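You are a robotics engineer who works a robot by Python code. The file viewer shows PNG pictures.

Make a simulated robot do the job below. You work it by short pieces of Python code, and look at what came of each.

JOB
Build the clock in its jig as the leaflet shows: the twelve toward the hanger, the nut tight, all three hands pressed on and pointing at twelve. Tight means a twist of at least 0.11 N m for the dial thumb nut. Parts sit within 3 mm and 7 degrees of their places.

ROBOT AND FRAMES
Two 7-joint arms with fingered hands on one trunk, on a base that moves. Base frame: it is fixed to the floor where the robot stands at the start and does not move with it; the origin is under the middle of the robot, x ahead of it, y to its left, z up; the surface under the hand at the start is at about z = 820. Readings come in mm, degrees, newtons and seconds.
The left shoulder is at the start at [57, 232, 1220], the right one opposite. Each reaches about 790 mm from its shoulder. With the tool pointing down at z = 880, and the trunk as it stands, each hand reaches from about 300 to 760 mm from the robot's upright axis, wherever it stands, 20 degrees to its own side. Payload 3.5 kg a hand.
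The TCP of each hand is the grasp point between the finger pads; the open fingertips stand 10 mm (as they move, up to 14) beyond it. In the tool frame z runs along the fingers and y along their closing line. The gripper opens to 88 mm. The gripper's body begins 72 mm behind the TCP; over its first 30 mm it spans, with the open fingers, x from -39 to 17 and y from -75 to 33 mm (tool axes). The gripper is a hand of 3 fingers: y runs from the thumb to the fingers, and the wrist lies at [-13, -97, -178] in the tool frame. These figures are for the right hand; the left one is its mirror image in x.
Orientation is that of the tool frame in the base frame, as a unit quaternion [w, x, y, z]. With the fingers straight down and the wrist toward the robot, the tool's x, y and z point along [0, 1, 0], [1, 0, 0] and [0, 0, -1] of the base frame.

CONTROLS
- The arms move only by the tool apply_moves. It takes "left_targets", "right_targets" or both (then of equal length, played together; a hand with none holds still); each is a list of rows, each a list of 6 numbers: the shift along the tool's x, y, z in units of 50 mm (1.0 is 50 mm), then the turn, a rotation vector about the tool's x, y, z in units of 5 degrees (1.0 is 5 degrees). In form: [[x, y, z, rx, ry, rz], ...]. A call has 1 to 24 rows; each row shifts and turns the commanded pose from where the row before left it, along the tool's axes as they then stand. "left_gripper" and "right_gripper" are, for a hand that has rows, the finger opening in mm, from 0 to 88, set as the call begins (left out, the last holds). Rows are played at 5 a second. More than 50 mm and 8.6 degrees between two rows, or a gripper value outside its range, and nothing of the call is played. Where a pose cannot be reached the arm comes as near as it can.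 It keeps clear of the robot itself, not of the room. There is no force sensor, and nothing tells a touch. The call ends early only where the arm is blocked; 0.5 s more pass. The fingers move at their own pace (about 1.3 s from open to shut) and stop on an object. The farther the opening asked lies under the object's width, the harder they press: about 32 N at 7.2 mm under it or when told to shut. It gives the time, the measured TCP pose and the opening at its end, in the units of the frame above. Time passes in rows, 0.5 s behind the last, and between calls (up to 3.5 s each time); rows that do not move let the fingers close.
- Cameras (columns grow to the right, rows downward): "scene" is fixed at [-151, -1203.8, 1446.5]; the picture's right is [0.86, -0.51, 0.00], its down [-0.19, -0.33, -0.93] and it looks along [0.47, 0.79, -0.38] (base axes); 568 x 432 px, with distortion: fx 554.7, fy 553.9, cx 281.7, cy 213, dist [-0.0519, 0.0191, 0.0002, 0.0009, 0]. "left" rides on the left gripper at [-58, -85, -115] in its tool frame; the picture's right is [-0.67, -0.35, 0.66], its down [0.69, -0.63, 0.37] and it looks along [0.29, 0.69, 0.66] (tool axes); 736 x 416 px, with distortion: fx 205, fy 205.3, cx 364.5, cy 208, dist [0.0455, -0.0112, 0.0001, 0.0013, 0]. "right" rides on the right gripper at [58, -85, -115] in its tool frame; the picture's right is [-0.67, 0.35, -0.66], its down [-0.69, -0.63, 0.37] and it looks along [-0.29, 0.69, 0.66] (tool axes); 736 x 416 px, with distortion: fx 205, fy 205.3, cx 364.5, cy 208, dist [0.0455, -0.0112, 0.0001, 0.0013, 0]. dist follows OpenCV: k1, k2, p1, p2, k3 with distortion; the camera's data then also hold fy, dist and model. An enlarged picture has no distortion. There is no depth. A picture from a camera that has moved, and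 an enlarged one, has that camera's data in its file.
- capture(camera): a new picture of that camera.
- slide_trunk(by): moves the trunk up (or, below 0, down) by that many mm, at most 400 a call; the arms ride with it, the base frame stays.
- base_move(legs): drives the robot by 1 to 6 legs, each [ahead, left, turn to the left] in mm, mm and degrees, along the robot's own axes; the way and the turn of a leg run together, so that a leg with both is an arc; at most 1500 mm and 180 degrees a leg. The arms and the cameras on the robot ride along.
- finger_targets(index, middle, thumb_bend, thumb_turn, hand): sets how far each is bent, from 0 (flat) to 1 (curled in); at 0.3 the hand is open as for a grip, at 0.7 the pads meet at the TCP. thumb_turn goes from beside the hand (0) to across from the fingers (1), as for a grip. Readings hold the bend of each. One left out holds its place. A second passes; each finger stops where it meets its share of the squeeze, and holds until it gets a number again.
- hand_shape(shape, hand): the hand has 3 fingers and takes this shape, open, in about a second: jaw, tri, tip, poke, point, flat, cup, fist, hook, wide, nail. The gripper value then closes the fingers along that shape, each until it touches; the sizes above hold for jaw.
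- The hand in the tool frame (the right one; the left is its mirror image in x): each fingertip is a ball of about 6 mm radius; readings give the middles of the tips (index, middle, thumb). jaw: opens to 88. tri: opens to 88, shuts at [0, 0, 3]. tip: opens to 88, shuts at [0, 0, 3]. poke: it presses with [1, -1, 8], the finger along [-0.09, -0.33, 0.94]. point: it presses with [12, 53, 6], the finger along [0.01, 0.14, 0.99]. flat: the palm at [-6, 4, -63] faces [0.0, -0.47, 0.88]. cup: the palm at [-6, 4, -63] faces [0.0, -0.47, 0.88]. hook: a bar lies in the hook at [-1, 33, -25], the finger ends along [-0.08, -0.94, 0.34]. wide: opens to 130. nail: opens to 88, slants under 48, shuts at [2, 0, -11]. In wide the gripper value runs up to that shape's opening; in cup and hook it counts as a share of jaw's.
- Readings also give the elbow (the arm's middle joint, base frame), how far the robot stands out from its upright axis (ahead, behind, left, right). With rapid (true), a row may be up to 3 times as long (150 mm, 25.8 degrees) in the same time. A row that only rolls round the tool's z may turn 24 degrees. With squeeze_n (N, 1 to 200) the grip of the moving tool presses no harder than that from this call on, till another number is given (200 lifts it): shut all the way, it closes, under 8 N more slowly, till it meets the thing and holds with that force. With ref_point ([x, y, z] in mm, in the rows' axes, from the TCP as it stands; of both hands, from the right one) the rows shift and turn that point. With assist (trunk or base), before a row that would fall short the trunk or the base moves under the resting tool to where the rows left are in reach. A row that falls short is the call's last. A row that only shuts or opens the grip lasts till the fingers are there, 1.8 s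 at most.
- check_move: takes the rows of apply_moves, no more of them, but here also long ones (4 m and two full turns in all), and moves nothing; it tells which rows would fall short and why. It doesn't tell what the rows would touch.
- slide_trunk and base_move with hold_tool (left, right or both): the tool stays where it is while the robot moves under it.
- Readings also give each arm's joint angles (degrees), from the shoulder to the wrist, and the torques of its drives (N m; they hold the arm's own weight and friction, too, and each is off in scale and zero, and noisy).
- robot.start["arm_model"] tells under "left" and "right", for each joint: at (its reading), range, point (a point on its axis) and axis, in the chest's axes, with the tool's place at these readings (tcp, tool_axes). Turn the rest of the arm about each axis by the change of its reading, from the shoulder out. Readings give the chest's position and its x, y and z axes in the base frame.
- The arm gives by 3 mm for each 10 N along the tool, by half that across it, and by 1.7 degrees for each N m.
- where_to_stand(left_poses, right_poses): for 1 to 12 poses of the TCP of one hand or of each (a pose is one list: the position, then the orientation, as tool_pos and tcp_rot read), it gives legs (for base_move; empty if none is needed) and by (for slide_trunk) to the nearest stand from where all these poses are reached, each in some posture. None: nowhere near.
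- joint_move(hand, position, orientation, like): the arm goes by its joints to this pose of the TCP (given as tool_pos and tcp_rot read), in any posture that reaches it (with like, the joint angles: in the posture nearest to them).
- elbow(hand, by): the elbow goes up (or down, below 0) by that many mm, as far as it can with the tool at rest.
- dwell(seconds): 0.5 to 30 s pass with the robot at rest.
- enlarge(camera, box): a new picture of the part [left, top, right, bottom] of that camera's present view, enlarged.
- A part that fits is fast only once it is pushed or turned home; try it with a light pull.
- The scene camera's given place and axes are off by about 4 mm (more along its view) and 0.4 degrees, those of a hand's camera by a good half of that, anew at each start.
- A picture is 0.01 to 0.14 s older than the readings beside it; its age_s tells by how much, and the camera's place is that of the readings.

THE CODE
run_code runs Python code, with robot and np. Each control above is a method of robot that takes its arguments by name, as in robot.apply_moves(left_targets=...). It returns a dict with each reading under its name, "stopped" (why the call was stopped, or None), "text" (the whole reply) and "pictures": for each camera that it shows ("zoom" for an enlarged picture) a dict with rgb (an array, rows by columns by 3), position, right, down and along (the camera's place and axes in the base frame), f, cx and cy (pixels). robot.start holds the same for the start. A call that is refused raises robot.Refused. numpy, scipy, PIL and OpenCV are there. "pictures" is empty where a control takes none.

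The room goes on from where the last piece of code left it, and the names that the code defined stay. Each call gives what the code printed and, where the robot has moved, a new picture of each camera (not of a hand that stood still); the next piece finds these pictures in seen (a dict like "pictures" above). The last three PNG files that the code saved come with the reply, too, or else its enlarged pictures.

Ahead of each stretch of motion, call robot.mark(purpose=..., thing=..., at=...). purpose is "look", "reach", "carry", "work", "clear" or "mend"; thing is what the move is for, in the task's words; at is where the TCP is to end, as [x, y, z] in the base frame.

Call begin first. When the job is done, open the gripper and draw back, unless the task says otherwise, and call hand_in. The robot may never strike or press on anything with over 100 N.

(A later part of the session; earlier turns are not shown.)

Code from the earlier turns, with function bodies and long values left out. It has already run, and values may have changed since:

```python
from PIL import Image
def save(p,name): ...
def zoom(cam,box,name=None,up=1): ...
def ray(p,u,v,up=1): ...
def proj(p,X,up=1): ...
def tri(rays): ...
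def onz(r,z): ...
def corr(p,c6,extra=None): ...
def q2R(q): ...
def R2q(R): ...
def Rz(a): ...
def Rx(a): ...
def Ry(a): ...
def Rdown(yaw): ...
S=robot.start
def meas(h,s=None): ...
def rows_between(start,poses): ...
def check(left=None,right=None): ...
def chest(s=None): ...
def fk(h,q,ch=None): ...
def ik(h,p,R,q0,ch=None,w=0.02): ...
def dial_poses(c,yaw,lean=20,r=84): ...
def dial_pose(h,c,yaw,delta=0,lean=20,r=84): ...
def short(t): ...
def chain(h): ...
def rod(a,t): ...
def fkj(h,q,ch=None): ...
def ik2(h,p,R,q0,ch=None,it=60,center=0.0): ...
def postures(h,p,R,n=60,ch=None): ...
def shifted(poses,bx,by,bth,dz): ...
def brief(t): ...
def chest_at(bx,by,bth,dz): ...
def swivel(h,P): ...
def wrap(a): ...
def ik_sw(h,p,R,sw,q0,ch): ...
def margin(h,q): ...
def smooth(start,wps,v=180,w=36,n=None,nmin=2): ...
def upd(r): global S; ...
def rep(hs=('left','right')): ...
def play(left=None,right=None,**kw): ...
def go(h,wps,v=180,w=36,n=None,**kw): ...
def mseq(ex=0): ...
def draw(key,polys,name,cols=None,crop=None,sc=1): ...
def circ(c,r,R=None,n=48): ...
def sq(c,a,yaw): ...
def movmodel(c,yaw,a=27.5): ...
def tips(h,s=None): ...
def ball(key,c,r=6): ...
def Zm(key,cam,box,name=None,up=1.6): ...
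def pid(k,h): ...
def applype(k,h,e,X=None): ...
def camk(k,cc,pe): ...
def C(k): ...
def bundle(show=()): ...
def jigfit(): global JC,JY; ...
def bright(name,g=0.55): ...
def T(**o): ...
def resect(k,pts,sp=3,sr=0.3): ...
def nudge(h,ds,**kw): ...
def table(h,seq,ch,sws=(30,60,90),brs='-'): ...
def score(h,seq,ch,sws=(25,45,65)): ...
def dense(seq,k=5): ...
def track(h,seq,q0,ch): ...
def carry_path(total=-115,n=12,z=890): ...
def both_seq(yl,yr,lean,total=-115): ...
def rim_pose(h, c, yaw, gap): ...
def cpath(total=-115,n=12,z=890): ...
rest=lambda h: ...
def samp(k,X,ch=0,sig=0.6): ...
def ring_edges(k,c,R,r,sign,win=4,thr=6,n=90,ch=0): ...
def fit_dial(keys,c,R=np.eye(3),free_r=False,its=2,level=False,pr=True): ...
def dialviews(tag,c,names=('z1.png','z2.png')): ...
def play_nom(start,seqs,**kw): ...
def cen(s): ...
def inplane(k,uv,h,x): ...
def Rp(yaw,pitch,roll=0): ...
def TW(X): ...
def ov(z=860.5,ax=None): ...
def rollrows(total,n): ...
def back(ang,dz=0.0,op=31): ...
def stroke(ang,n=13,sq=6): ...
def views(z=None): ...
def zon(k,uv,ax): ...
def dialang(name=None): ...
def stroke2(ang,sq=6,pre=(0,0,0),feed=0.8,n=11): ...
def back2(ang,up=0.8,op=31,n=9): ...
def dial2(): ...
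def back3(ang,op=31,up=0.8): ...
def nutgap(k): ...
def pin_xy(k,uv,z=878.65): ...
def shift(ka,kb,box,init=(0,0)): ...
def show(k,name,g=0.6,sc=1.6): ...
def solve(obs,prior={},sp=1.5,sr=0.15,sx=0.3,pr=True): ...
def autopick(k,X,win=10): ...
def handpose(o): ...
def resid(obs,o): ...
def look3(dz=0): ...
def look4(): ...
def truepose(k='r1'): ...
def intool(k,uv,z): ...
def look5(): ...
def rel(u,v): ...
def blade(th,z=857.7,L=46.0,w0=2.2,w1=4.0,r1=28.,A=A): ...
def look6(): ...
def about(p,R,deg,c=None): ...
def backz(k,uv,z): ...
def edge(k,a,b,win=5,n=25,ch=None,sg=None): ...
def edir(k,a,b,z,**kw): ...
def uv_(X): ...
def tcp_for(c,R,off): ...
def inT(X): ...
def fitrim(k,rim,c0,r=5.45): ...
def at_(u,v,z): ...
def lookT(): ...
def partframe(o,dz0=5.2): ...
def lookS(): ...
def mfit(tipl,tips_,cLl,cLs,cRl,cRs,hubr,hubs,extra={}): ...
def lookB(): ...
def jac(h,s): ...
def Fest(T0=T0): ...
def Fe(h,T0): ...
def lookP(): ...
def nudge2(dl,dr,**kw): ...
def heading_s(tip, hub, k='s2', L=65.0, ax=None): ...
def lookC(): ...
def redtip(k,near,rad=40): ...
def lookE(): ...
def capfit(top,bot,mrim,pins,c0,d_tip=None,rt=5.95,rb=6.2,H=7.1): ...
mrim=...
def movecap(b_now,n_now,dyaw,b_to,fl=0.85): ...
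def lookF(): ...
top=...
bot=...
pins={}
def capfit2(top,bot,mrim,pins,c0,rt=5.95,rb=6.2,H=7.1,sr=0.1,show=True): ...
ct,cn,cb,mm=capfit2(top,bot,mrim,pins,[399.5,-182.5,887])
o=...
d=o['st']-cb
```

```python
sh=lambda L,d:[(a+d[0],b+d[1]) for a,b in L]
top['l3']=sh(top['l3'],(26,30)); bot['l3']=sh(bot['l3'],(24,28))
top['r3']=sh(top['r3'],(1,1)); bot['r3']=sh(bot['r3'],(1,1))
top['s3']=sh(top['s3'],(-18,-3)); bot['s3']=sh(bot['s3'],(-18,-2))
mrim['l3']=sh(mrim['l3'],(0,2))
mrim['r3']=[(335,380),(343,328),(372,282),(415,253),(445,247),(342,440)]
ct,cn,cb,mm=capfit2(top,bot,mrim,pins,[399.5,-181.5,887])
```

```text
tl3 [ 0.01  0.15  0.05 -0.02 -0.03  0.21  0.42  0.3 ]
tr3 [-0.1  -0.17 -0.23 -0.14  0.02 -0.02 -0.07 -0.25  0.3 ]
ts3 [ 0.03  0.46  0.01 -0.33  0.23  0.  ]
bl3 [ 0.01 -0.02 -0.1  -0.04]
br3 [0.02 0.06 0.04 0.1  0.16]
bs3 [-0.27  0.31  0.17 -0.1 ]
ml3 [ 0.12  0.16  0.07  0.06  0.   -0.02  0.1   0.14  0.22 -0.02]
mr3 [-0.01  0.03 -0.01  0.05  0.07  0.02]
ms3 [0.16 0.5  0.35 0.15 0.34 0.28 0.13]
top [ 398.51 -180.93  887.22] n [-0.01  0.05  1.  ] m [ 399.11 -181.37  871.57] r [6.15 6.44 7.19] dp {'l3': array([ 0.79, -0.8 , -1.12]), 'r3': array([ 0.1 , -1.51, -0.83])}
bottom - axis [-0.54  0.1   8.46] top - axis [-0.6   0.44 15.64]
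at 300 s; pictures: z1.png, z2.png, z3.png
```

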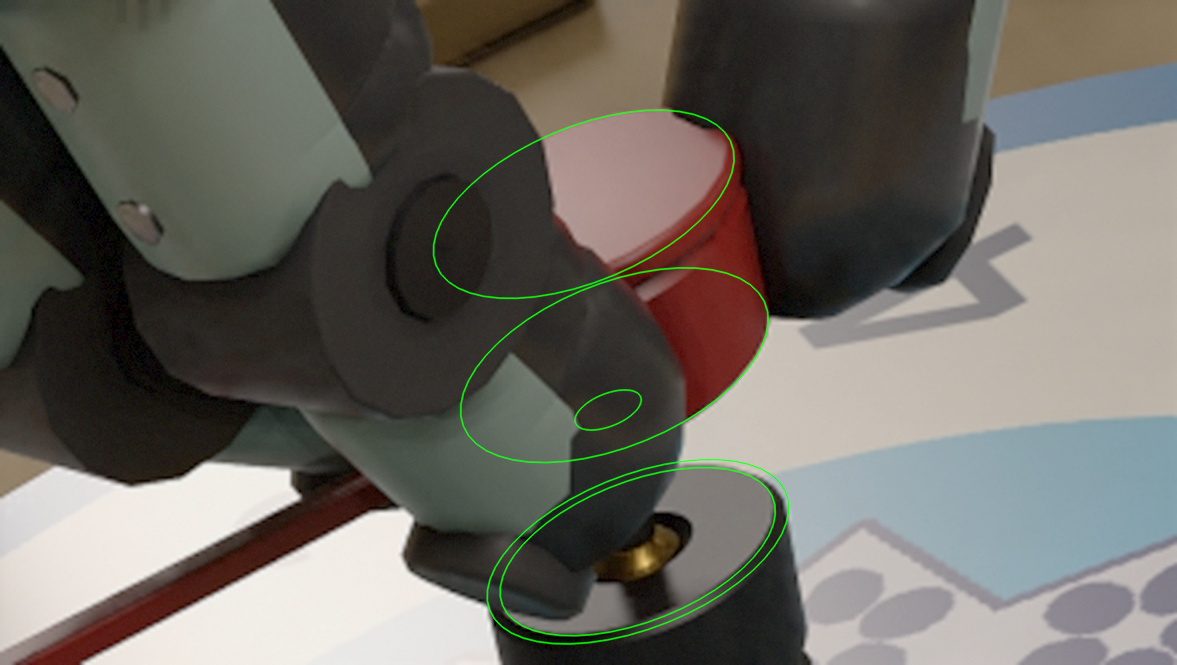

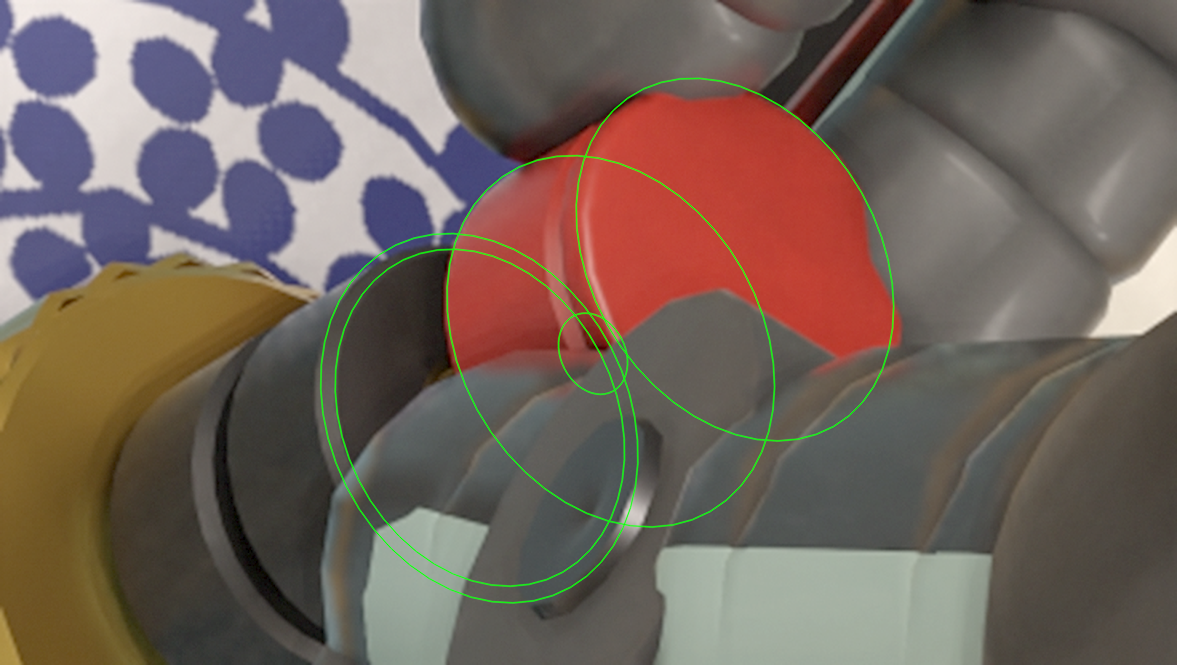

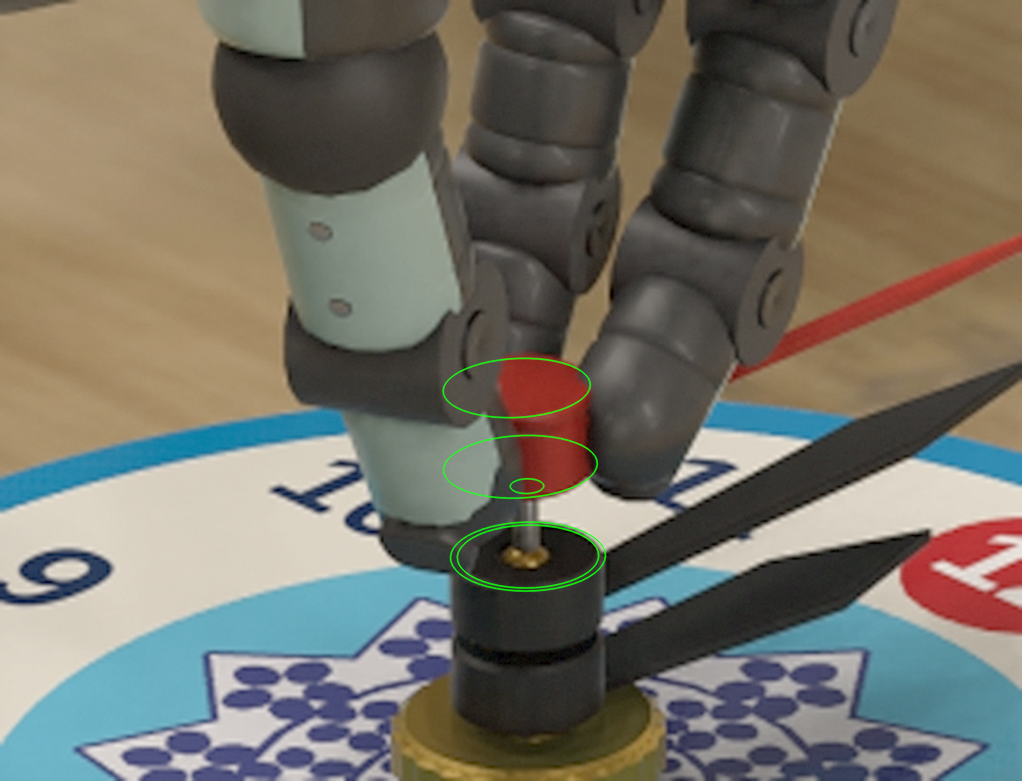

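```python
robot.mark(purpose="carry",thing="second hand",at=[396.6,-182.5,883])
r=nudge('right',[[0.5,-0.1,-0.9],[0.1,0,-0.9],[0,0,-0.9],[0,0,-0.9]])
rep()
lookF()
```

```text
left [444.2 -23.  868.2] yaw -62.3 z-axis [-0.306, -0.141, -0.941] w 80.5 q [53.2, 28.8, -54.6, 86.2, 95.8, -67.5, 14.6] 
   tips [[-9.8, 53.0, 0.1], [8.0, -6.2, -48.7], [-13.4, 26.1, -23.0]] [0.29, 1.0, 0.98, 0.88]
right [ 396.6 -182.3  883.2] yaw 28.8 z-axis [-0.004, 0.084, -0.996] w 5.6 q [46.2, 72.6, -67.6, 129.1, 48.0, -53.0, 71.0] 
   tips [[8.4, 9.1, 2.9], [-7.7, 9.2, 2.6], [-0.8, -9.7, 2.3]] [0.67, 0.67, 0.67, 1.0]
t 300.7 stopped None chest [-2.2, -2.2, 1204.0]
at 301 s; pictures: scene, right, z1.png, z2.png, z3.png
```

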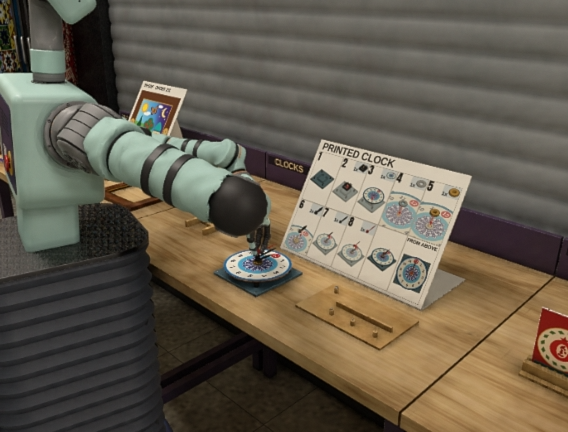

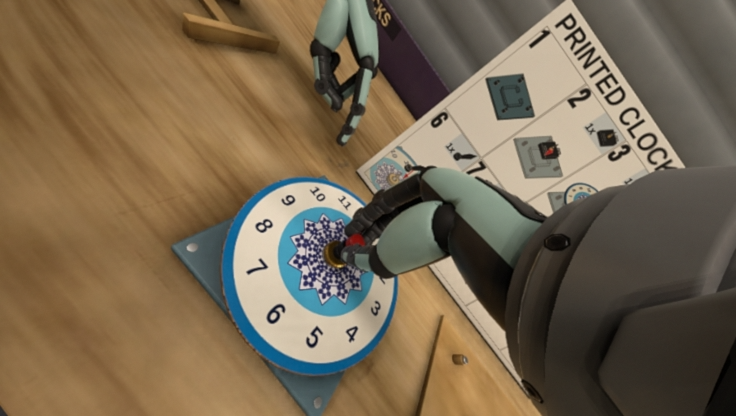

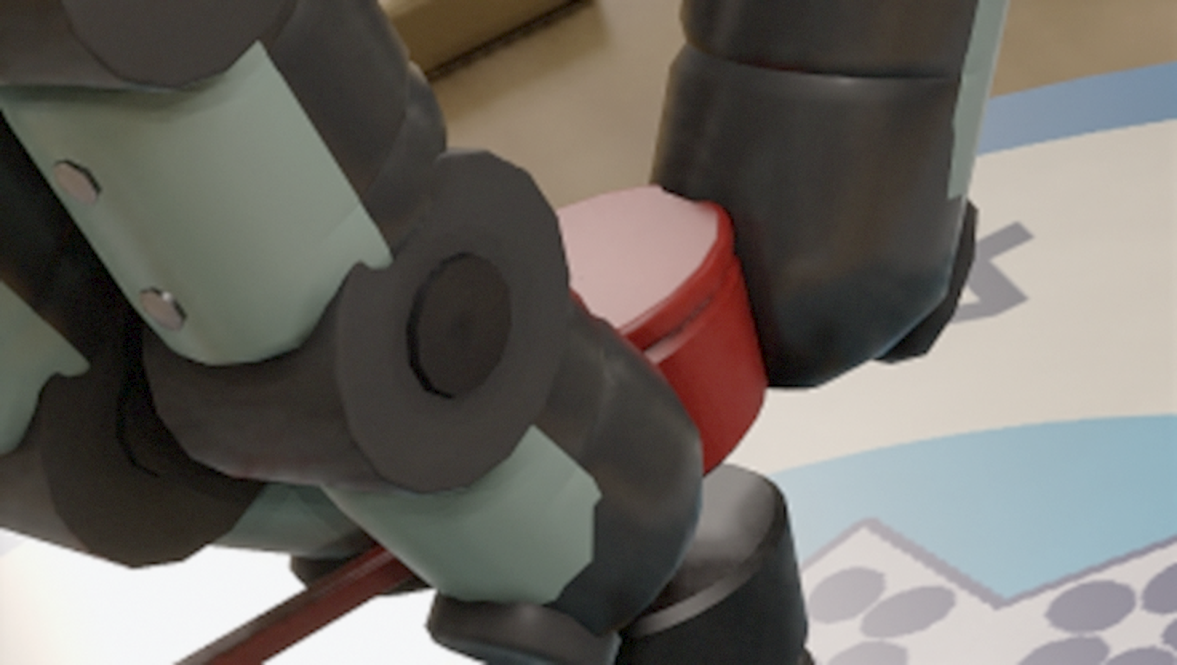

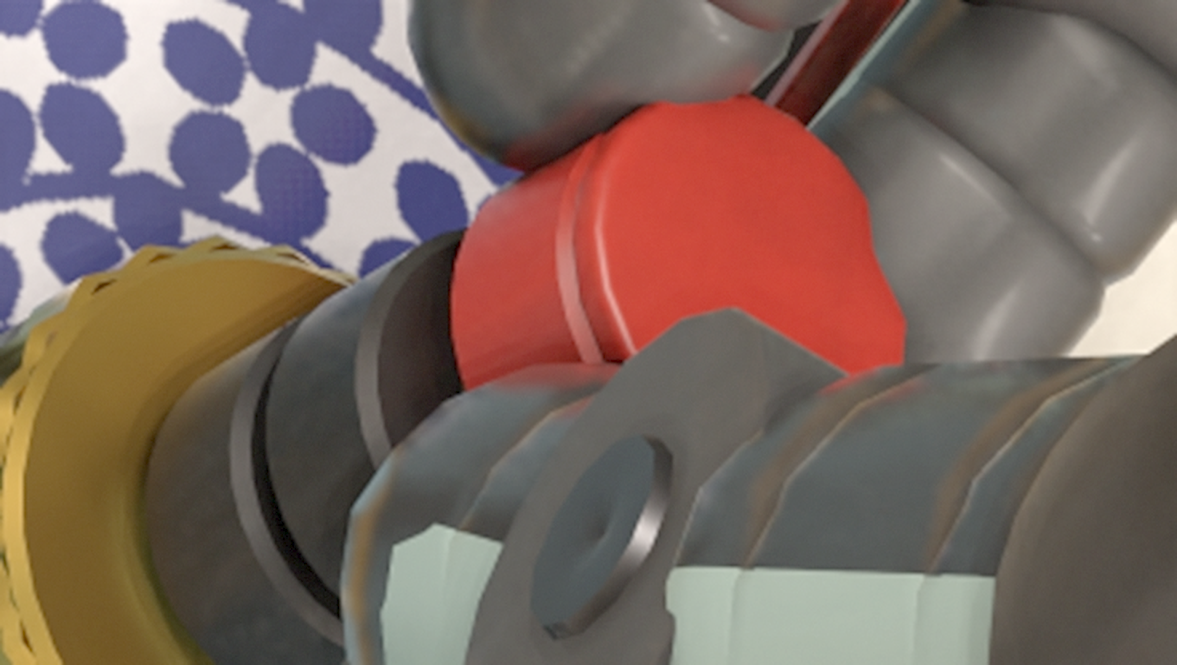

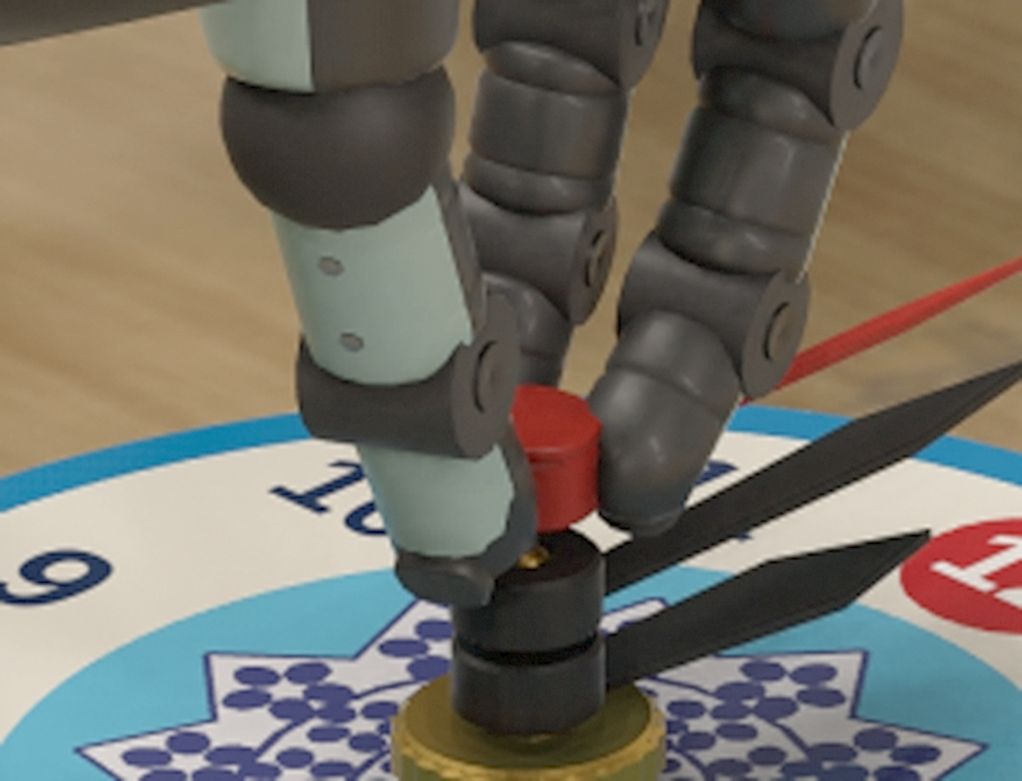

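```python
lookE()
```

```text
at 301 s; pictures: z1.png, z2.png, z3.png
```

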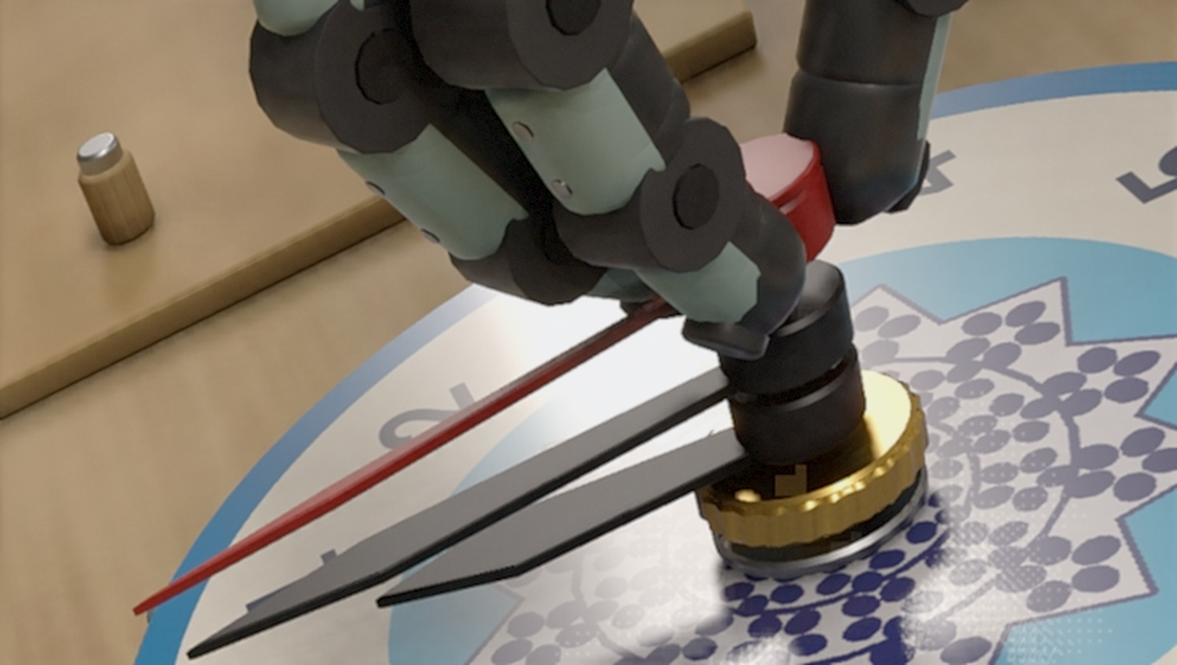

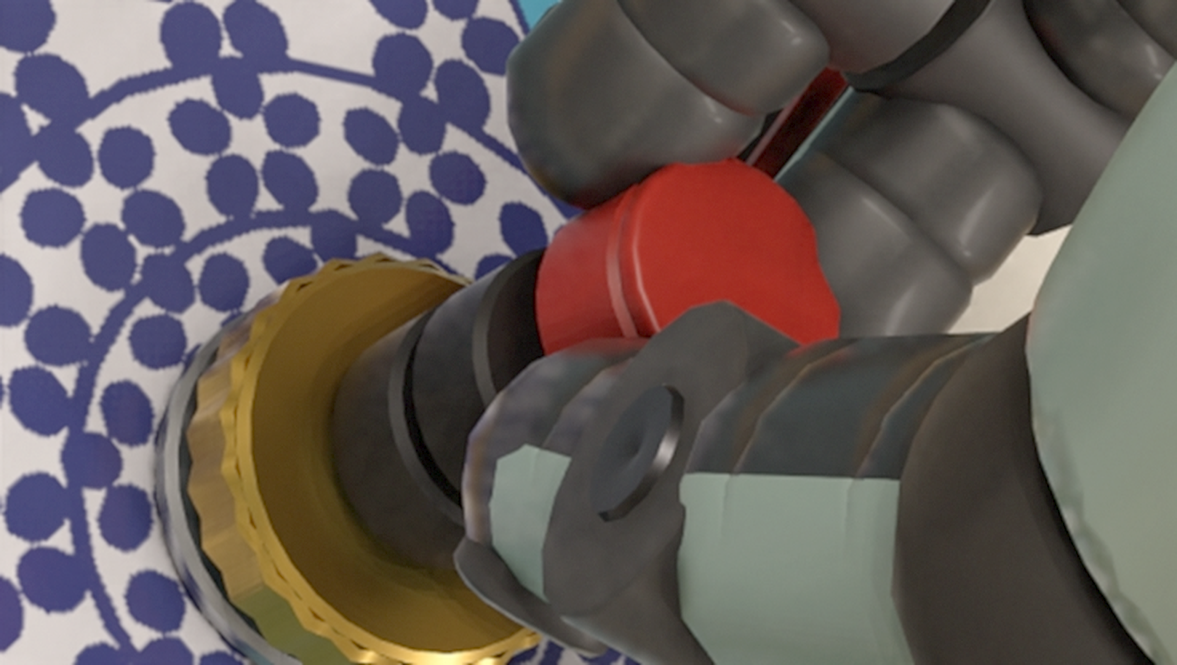

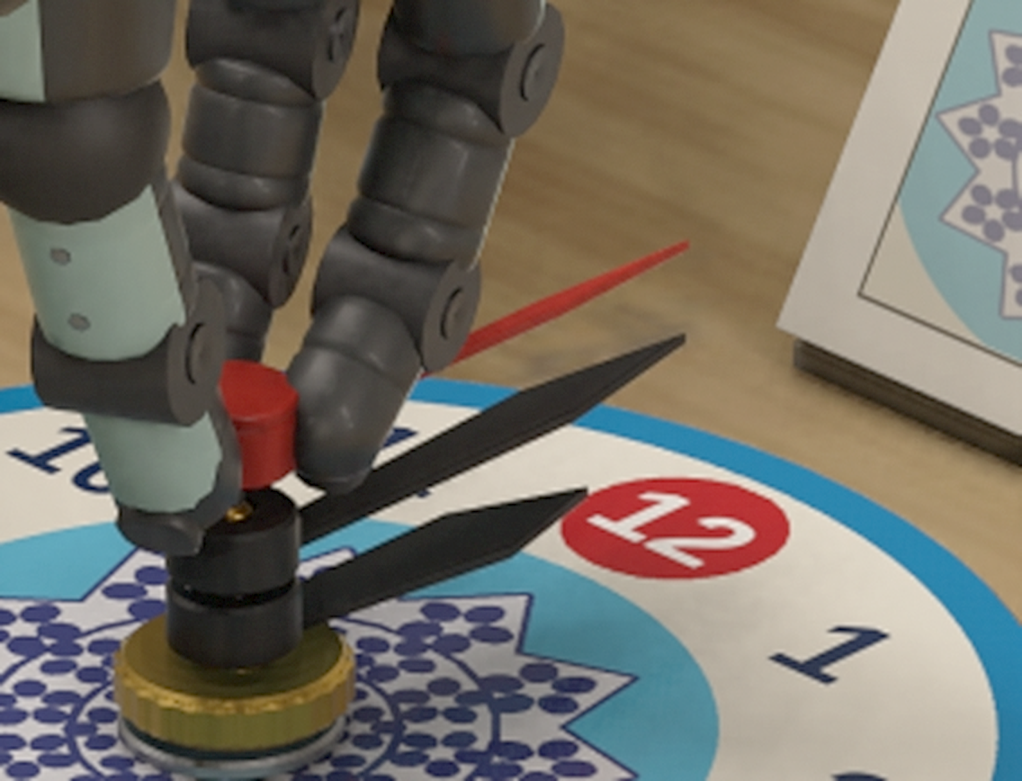

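```python
def sec(st_s,st_l,c=None):
    o=solve(dict(hub=dict(s2=(232,510),l2=(775,296)),mt=dict(s2=(684,336),l2=(189,651)),ht=dict(s2=(586,490),l2=(380,599)),st=dict(s2=st_s,l2=st_l)),prior={'hub':[399.05,-181.3,871.6]},pr=False)
    c=o['hub'] if c is None else c
    d=o['st']-c; print('second: heading',np.degrees(np.arctan2(d[1],d[0])).round(1),'L',np.hypot(*d[:2]).round(1),'tip',o['st']); return o['st']
st=sec((689,243),(135,611))
top={'l3':[(560,210),(600,194),(640,187),(715,212),(715,240),(690,278),(655,308),(620,328)],
     'r3':[(612,135),(597,170),(593,215),(604,280),(633,350),(775,105),(820,140),(900,310),(905,345)],
     's3':[(520,386),(550,388),(582,397),(598,422),(580,443),(535,447)]}
bot={'l3':[(766,385),(758,415),(735,445),(706,473)],
     'r3':[(452,290),(455,255),(470,220),(500,188),(456,350)],
     's3':[(540,531),(565,529),(585,519),(598,508)]}
mrim['l3']=[(660,618),(740,570),(774,517),(760,479)]
mrim['r3']=[(381,365),(387,322),(410,280),(440,250),(385,420)]
ct,cn,cb,mm=capfit2(top,bot,mrim,pins,[399.5,-181.5,884])
```

```text
second: heading 20.4 L 68.8 tip [ 463.47 -157.37  874.62]
tl3 [-0.14  0.06 -0.01 -0.15 -0.12 -0.08 -0.02 -0.11]
tr3 [ 0.27  0.31  0.23  0.09  0.08  0.03 -0.02  0.07  0.3 ]
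ts3 [-0.06 -0.02  0.1  -0.16  0.34 -0.41]
bl3 [ 0.14  0.01 -0.1   0.02]
br3 [-0.02  0.08  0.03 -0.07  0.01]
bs3 [-0.03  0.29 -0.05  0.04]
ml3 [0.17 0.12 0.07 0.12]
mr3 [-0.2  -0.11 -0.1   0.05 -0.18]
ms3 [0.24 0.66 0.43 0.09 0.18 0.13 0.07]
top [ 399.43 -181.    884.24] n [ 0.04 -0.01  1.  ] m [ 399.18 -181.39  871.49] r [6.15 6.32 7.53] dp {'l3': array([ 0.18, -1.32, -0.6 ]), 'r3': array([ 0.48, -1.7 ,  0.08])}
bottom - axis [-0.05  0.49  5.23] top - axis [ 0.25  0.38 12.75]
at 301 s; pictures: z1.png, z2.png, z3.png
```

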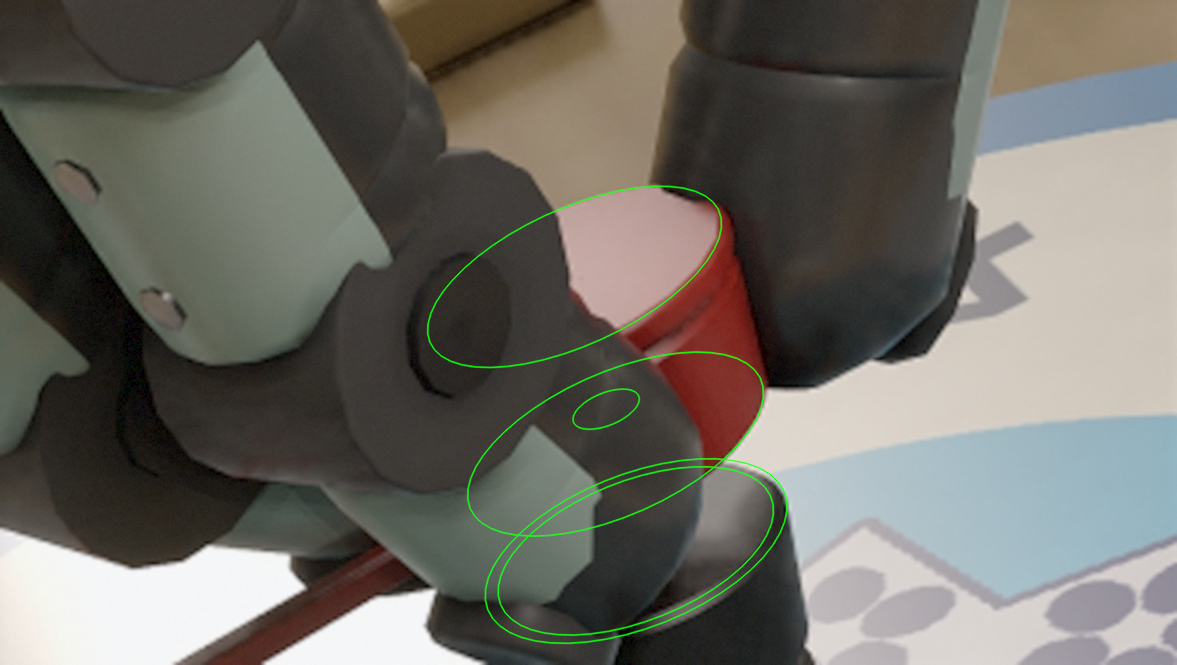

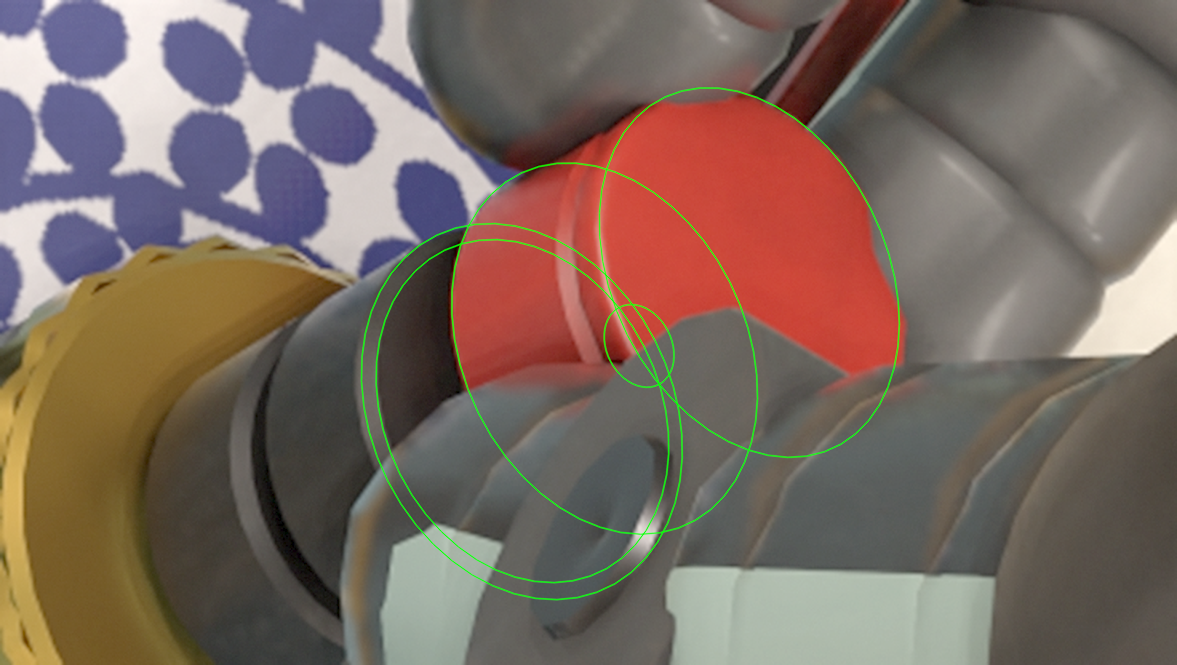

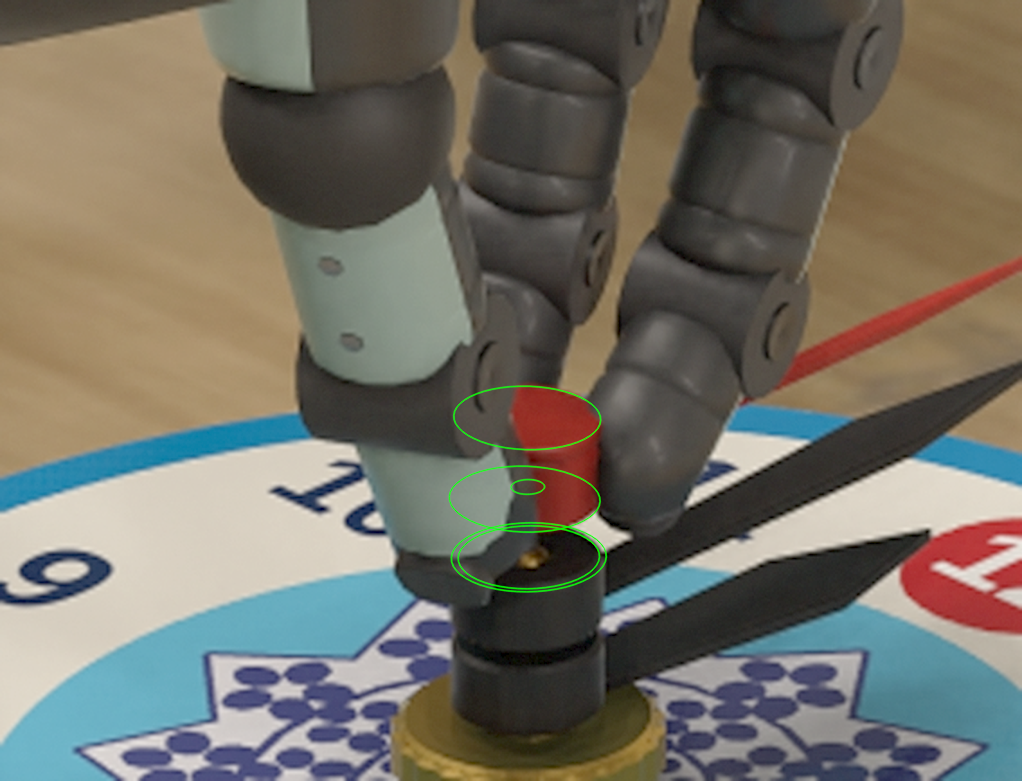

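```python
robot.mark(purpose="work",thing="second hand",at=[396.6,-182.4,882])
r=nudge('right',[[0,0,-0.6,0,0,-0.5],[0,0,-0.4,0,0,-1.5],[0,0,-0.3,0,0,-1.5],[0,0,-0.1,0,0,-1.5]])
rep()
lookF(); 
for n in '123': Image.open(f'z{n}.png').save(f'f{n}.png')
lookE()
```

```text
left [444.2 -23.2 868.2] yaw -62.3 z-axis [-0.306, -0.141, -0.941] w 80.5 q [53.2, 28.8, -54.6, 86.2, 95.8, -67.5, 14.6] 
   tips [[-9.8, 53.0, 0.1], [8.0, -6.2, -48.7], [-13.4, 26.1, -23.0]] [0.29, 1.0, 0.98, 0.88]
right [ 397.3 -182.7  881.7] yaw 23.7 z-axis [0.001, 0.085, -0.996] w 6.2 q [44.5, 71.2, -66.1, 129.9, 46.0, -58.3, 78.3] 
   tips [[7.2, 8.9, 2.7], [-6.7, 7.9, 2.5], [-0.1, -9.6, 2.1]] [0.67, 0.68, 0.67, 1.0]
t 302.2 stopped None chest [-2.2, -2.4, 1204.0]
at 302 s; pictures: scene, right, z1.png, z2.png, z3.png
```

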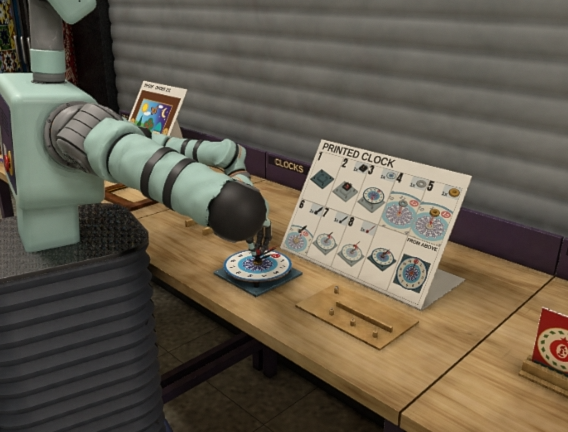

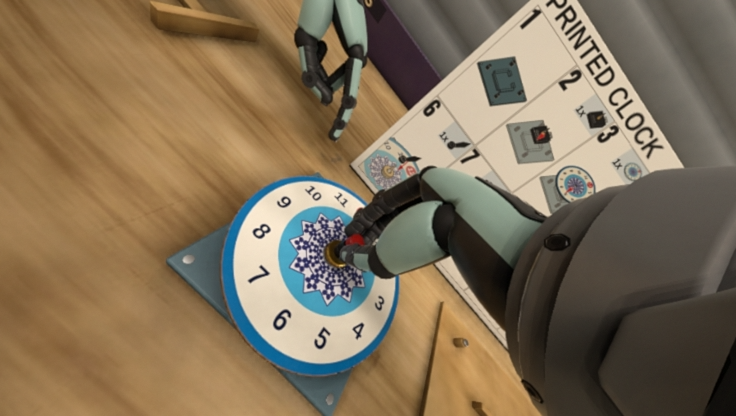

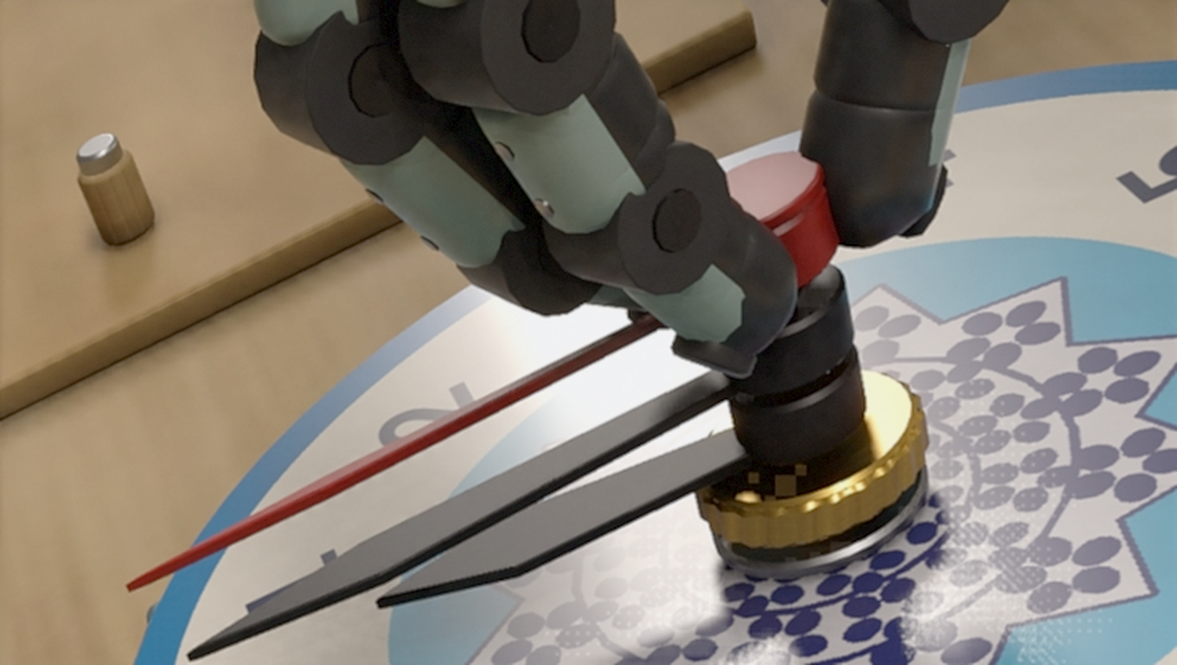

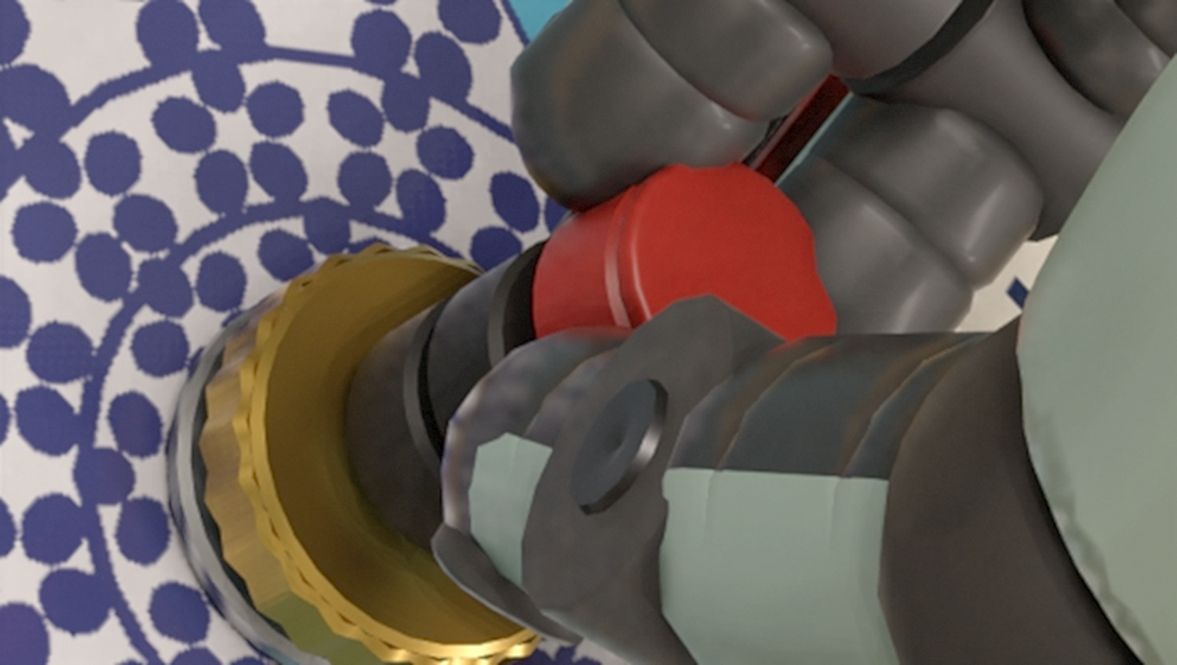

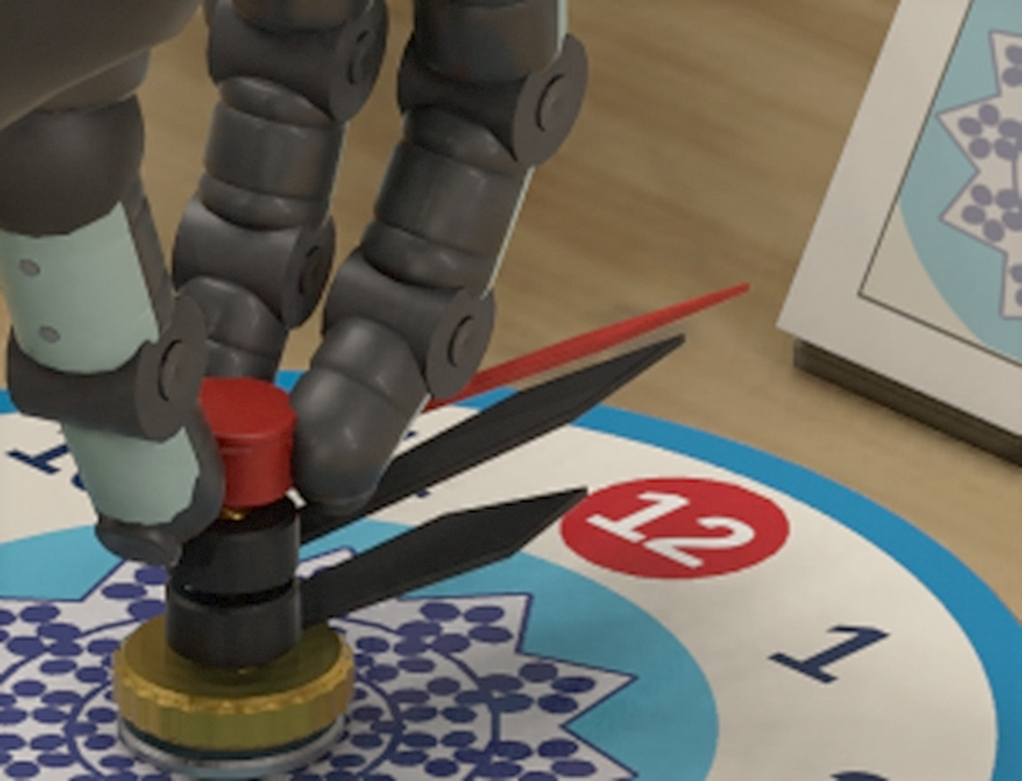

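```python
st=sec((749,286),(128,587))
for n in '123': Image.open(f'f{n}.png').save(f'z{n}.png')
```

```text
second: heading 13.5 L 68.6 tip [ 465.72 -165.31  872.65]
at 302 s; pictures: z1.png, z2.png, z3.png
```

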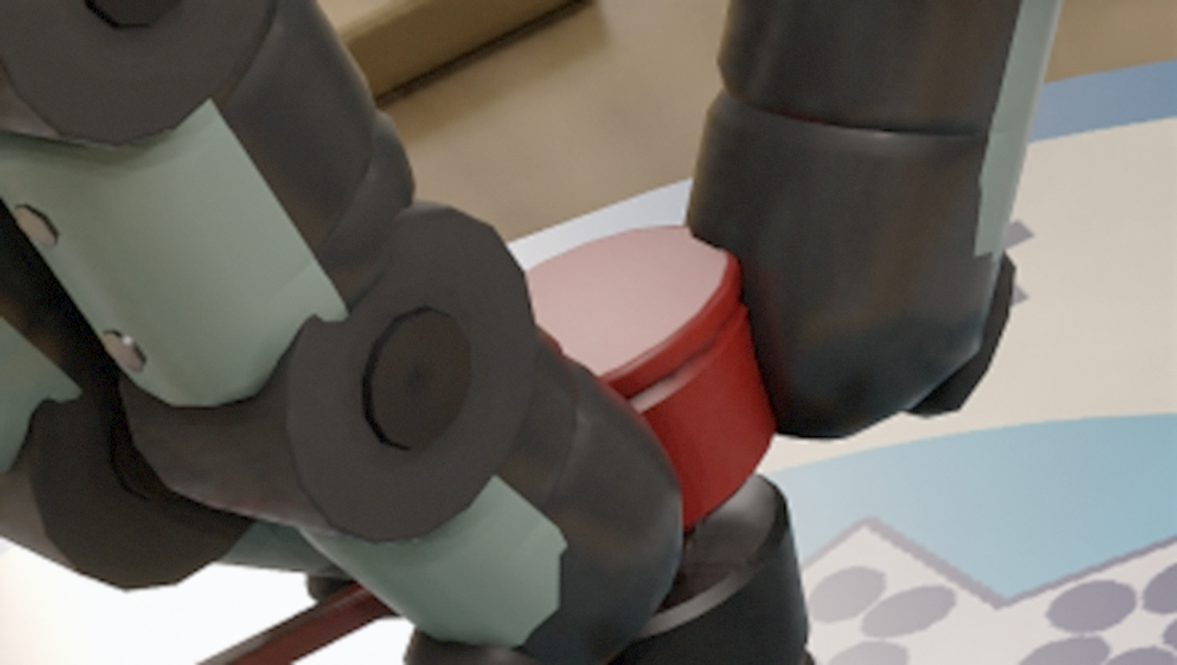

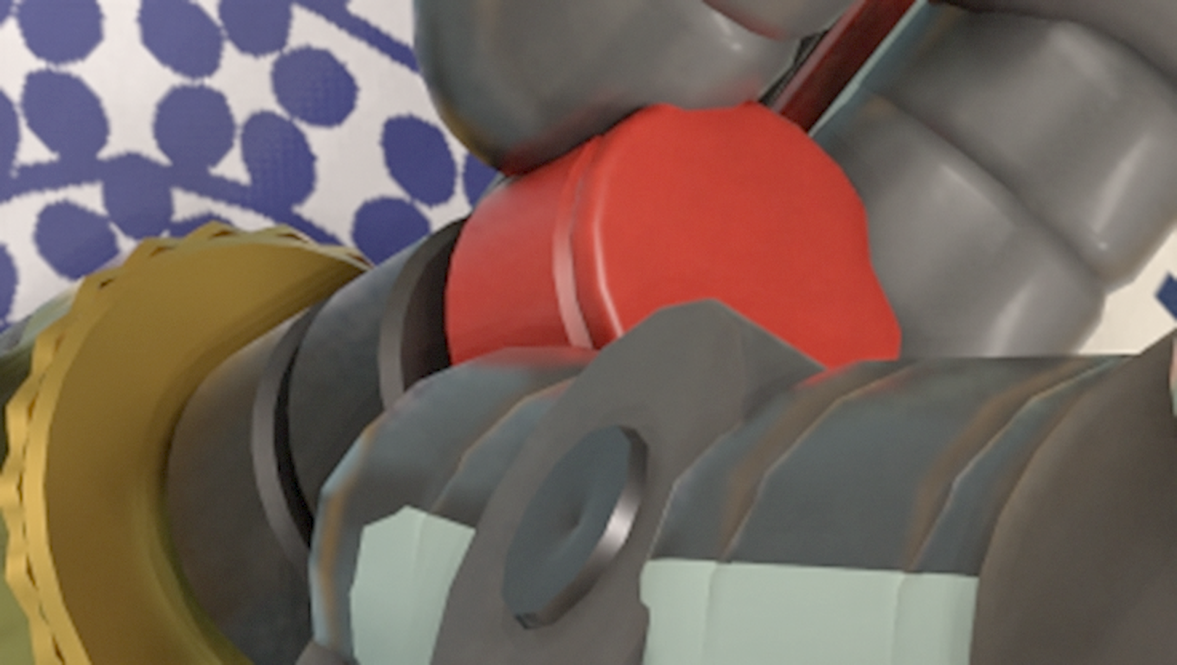

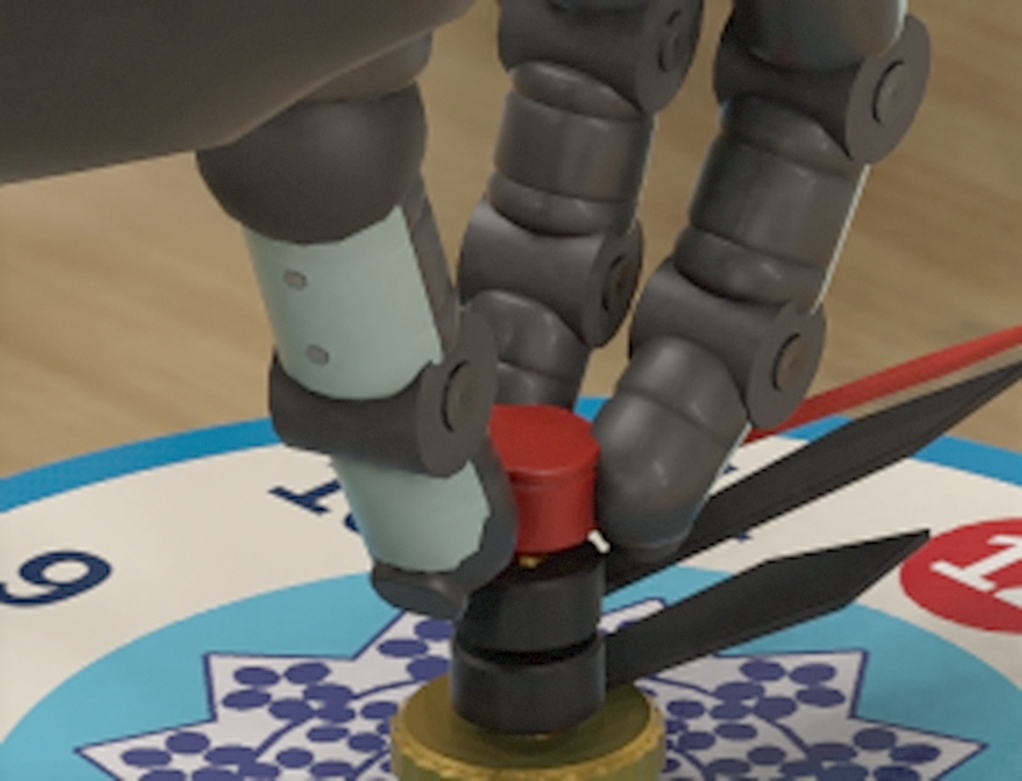

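```python
T0=np.array(S['right_joint torques'])
robot.mark(purpose="work",thing="second hand",at=[397,-182.5,880])
r=nudge('right',[[0,0,-0.5,0,0,1.0],[0,0,-0.6,0,0,0.5],[0,0,-0.6]])
rep(); print(Fe('right',T0))
def lookG():
    lookF()
    for n in '123': Image.open(f'z{n}.png').save(f'f{n}.png')
    lookE()
    a=Image.open('f3.png').crop((250,300,850,781)).resize((900,721),Image.LANCZOS); b=Image.open('f1.png').crop((400,150,1000,665)).resize((840,721),Image.LANCZOS)
    c=Image.new('RGB',(1740,721)); c.paste(a,(0,0)); c.paste(b,(900,0)); c.save('z2.png')
lookG()
```

```text
left [444.2 -23.2 868.3] yaw -62.3 z-axis [-0.306, -0.141, -0.941] w 80.5 q [53.2, 28.8, -54.6, 86.2, 95.8, -67.5, 14.6] 
   tips [[-9.8, 53.0, 0.1], [8.0, -6.2, -48.7], [-13.4, 26.1, -23.0]] [0.29, 1.0, 0.98, 0.88]
right [ 397.2 -182.4  881.2] yaw 25.2 z-axis [-0.002, 0.086, -0.996] w 6.3 q [44.7, 71.4, -66.4, 129.6, 46.2, -56.8, 76.4] 
   tips [[7.0, 8.1, 3.2], [-6.7, 7.9, 2.5], [-0.1, -9.6, 2.1]] [0.68, 0.68, 0.67, 1.0]
t 302.9 stopped None chest [-2.2, -2.5, 1204.0]
[-1.6  1.  -2.6]
at 303 s; pictures: scene, z1.png, z3.png, z2.png
```

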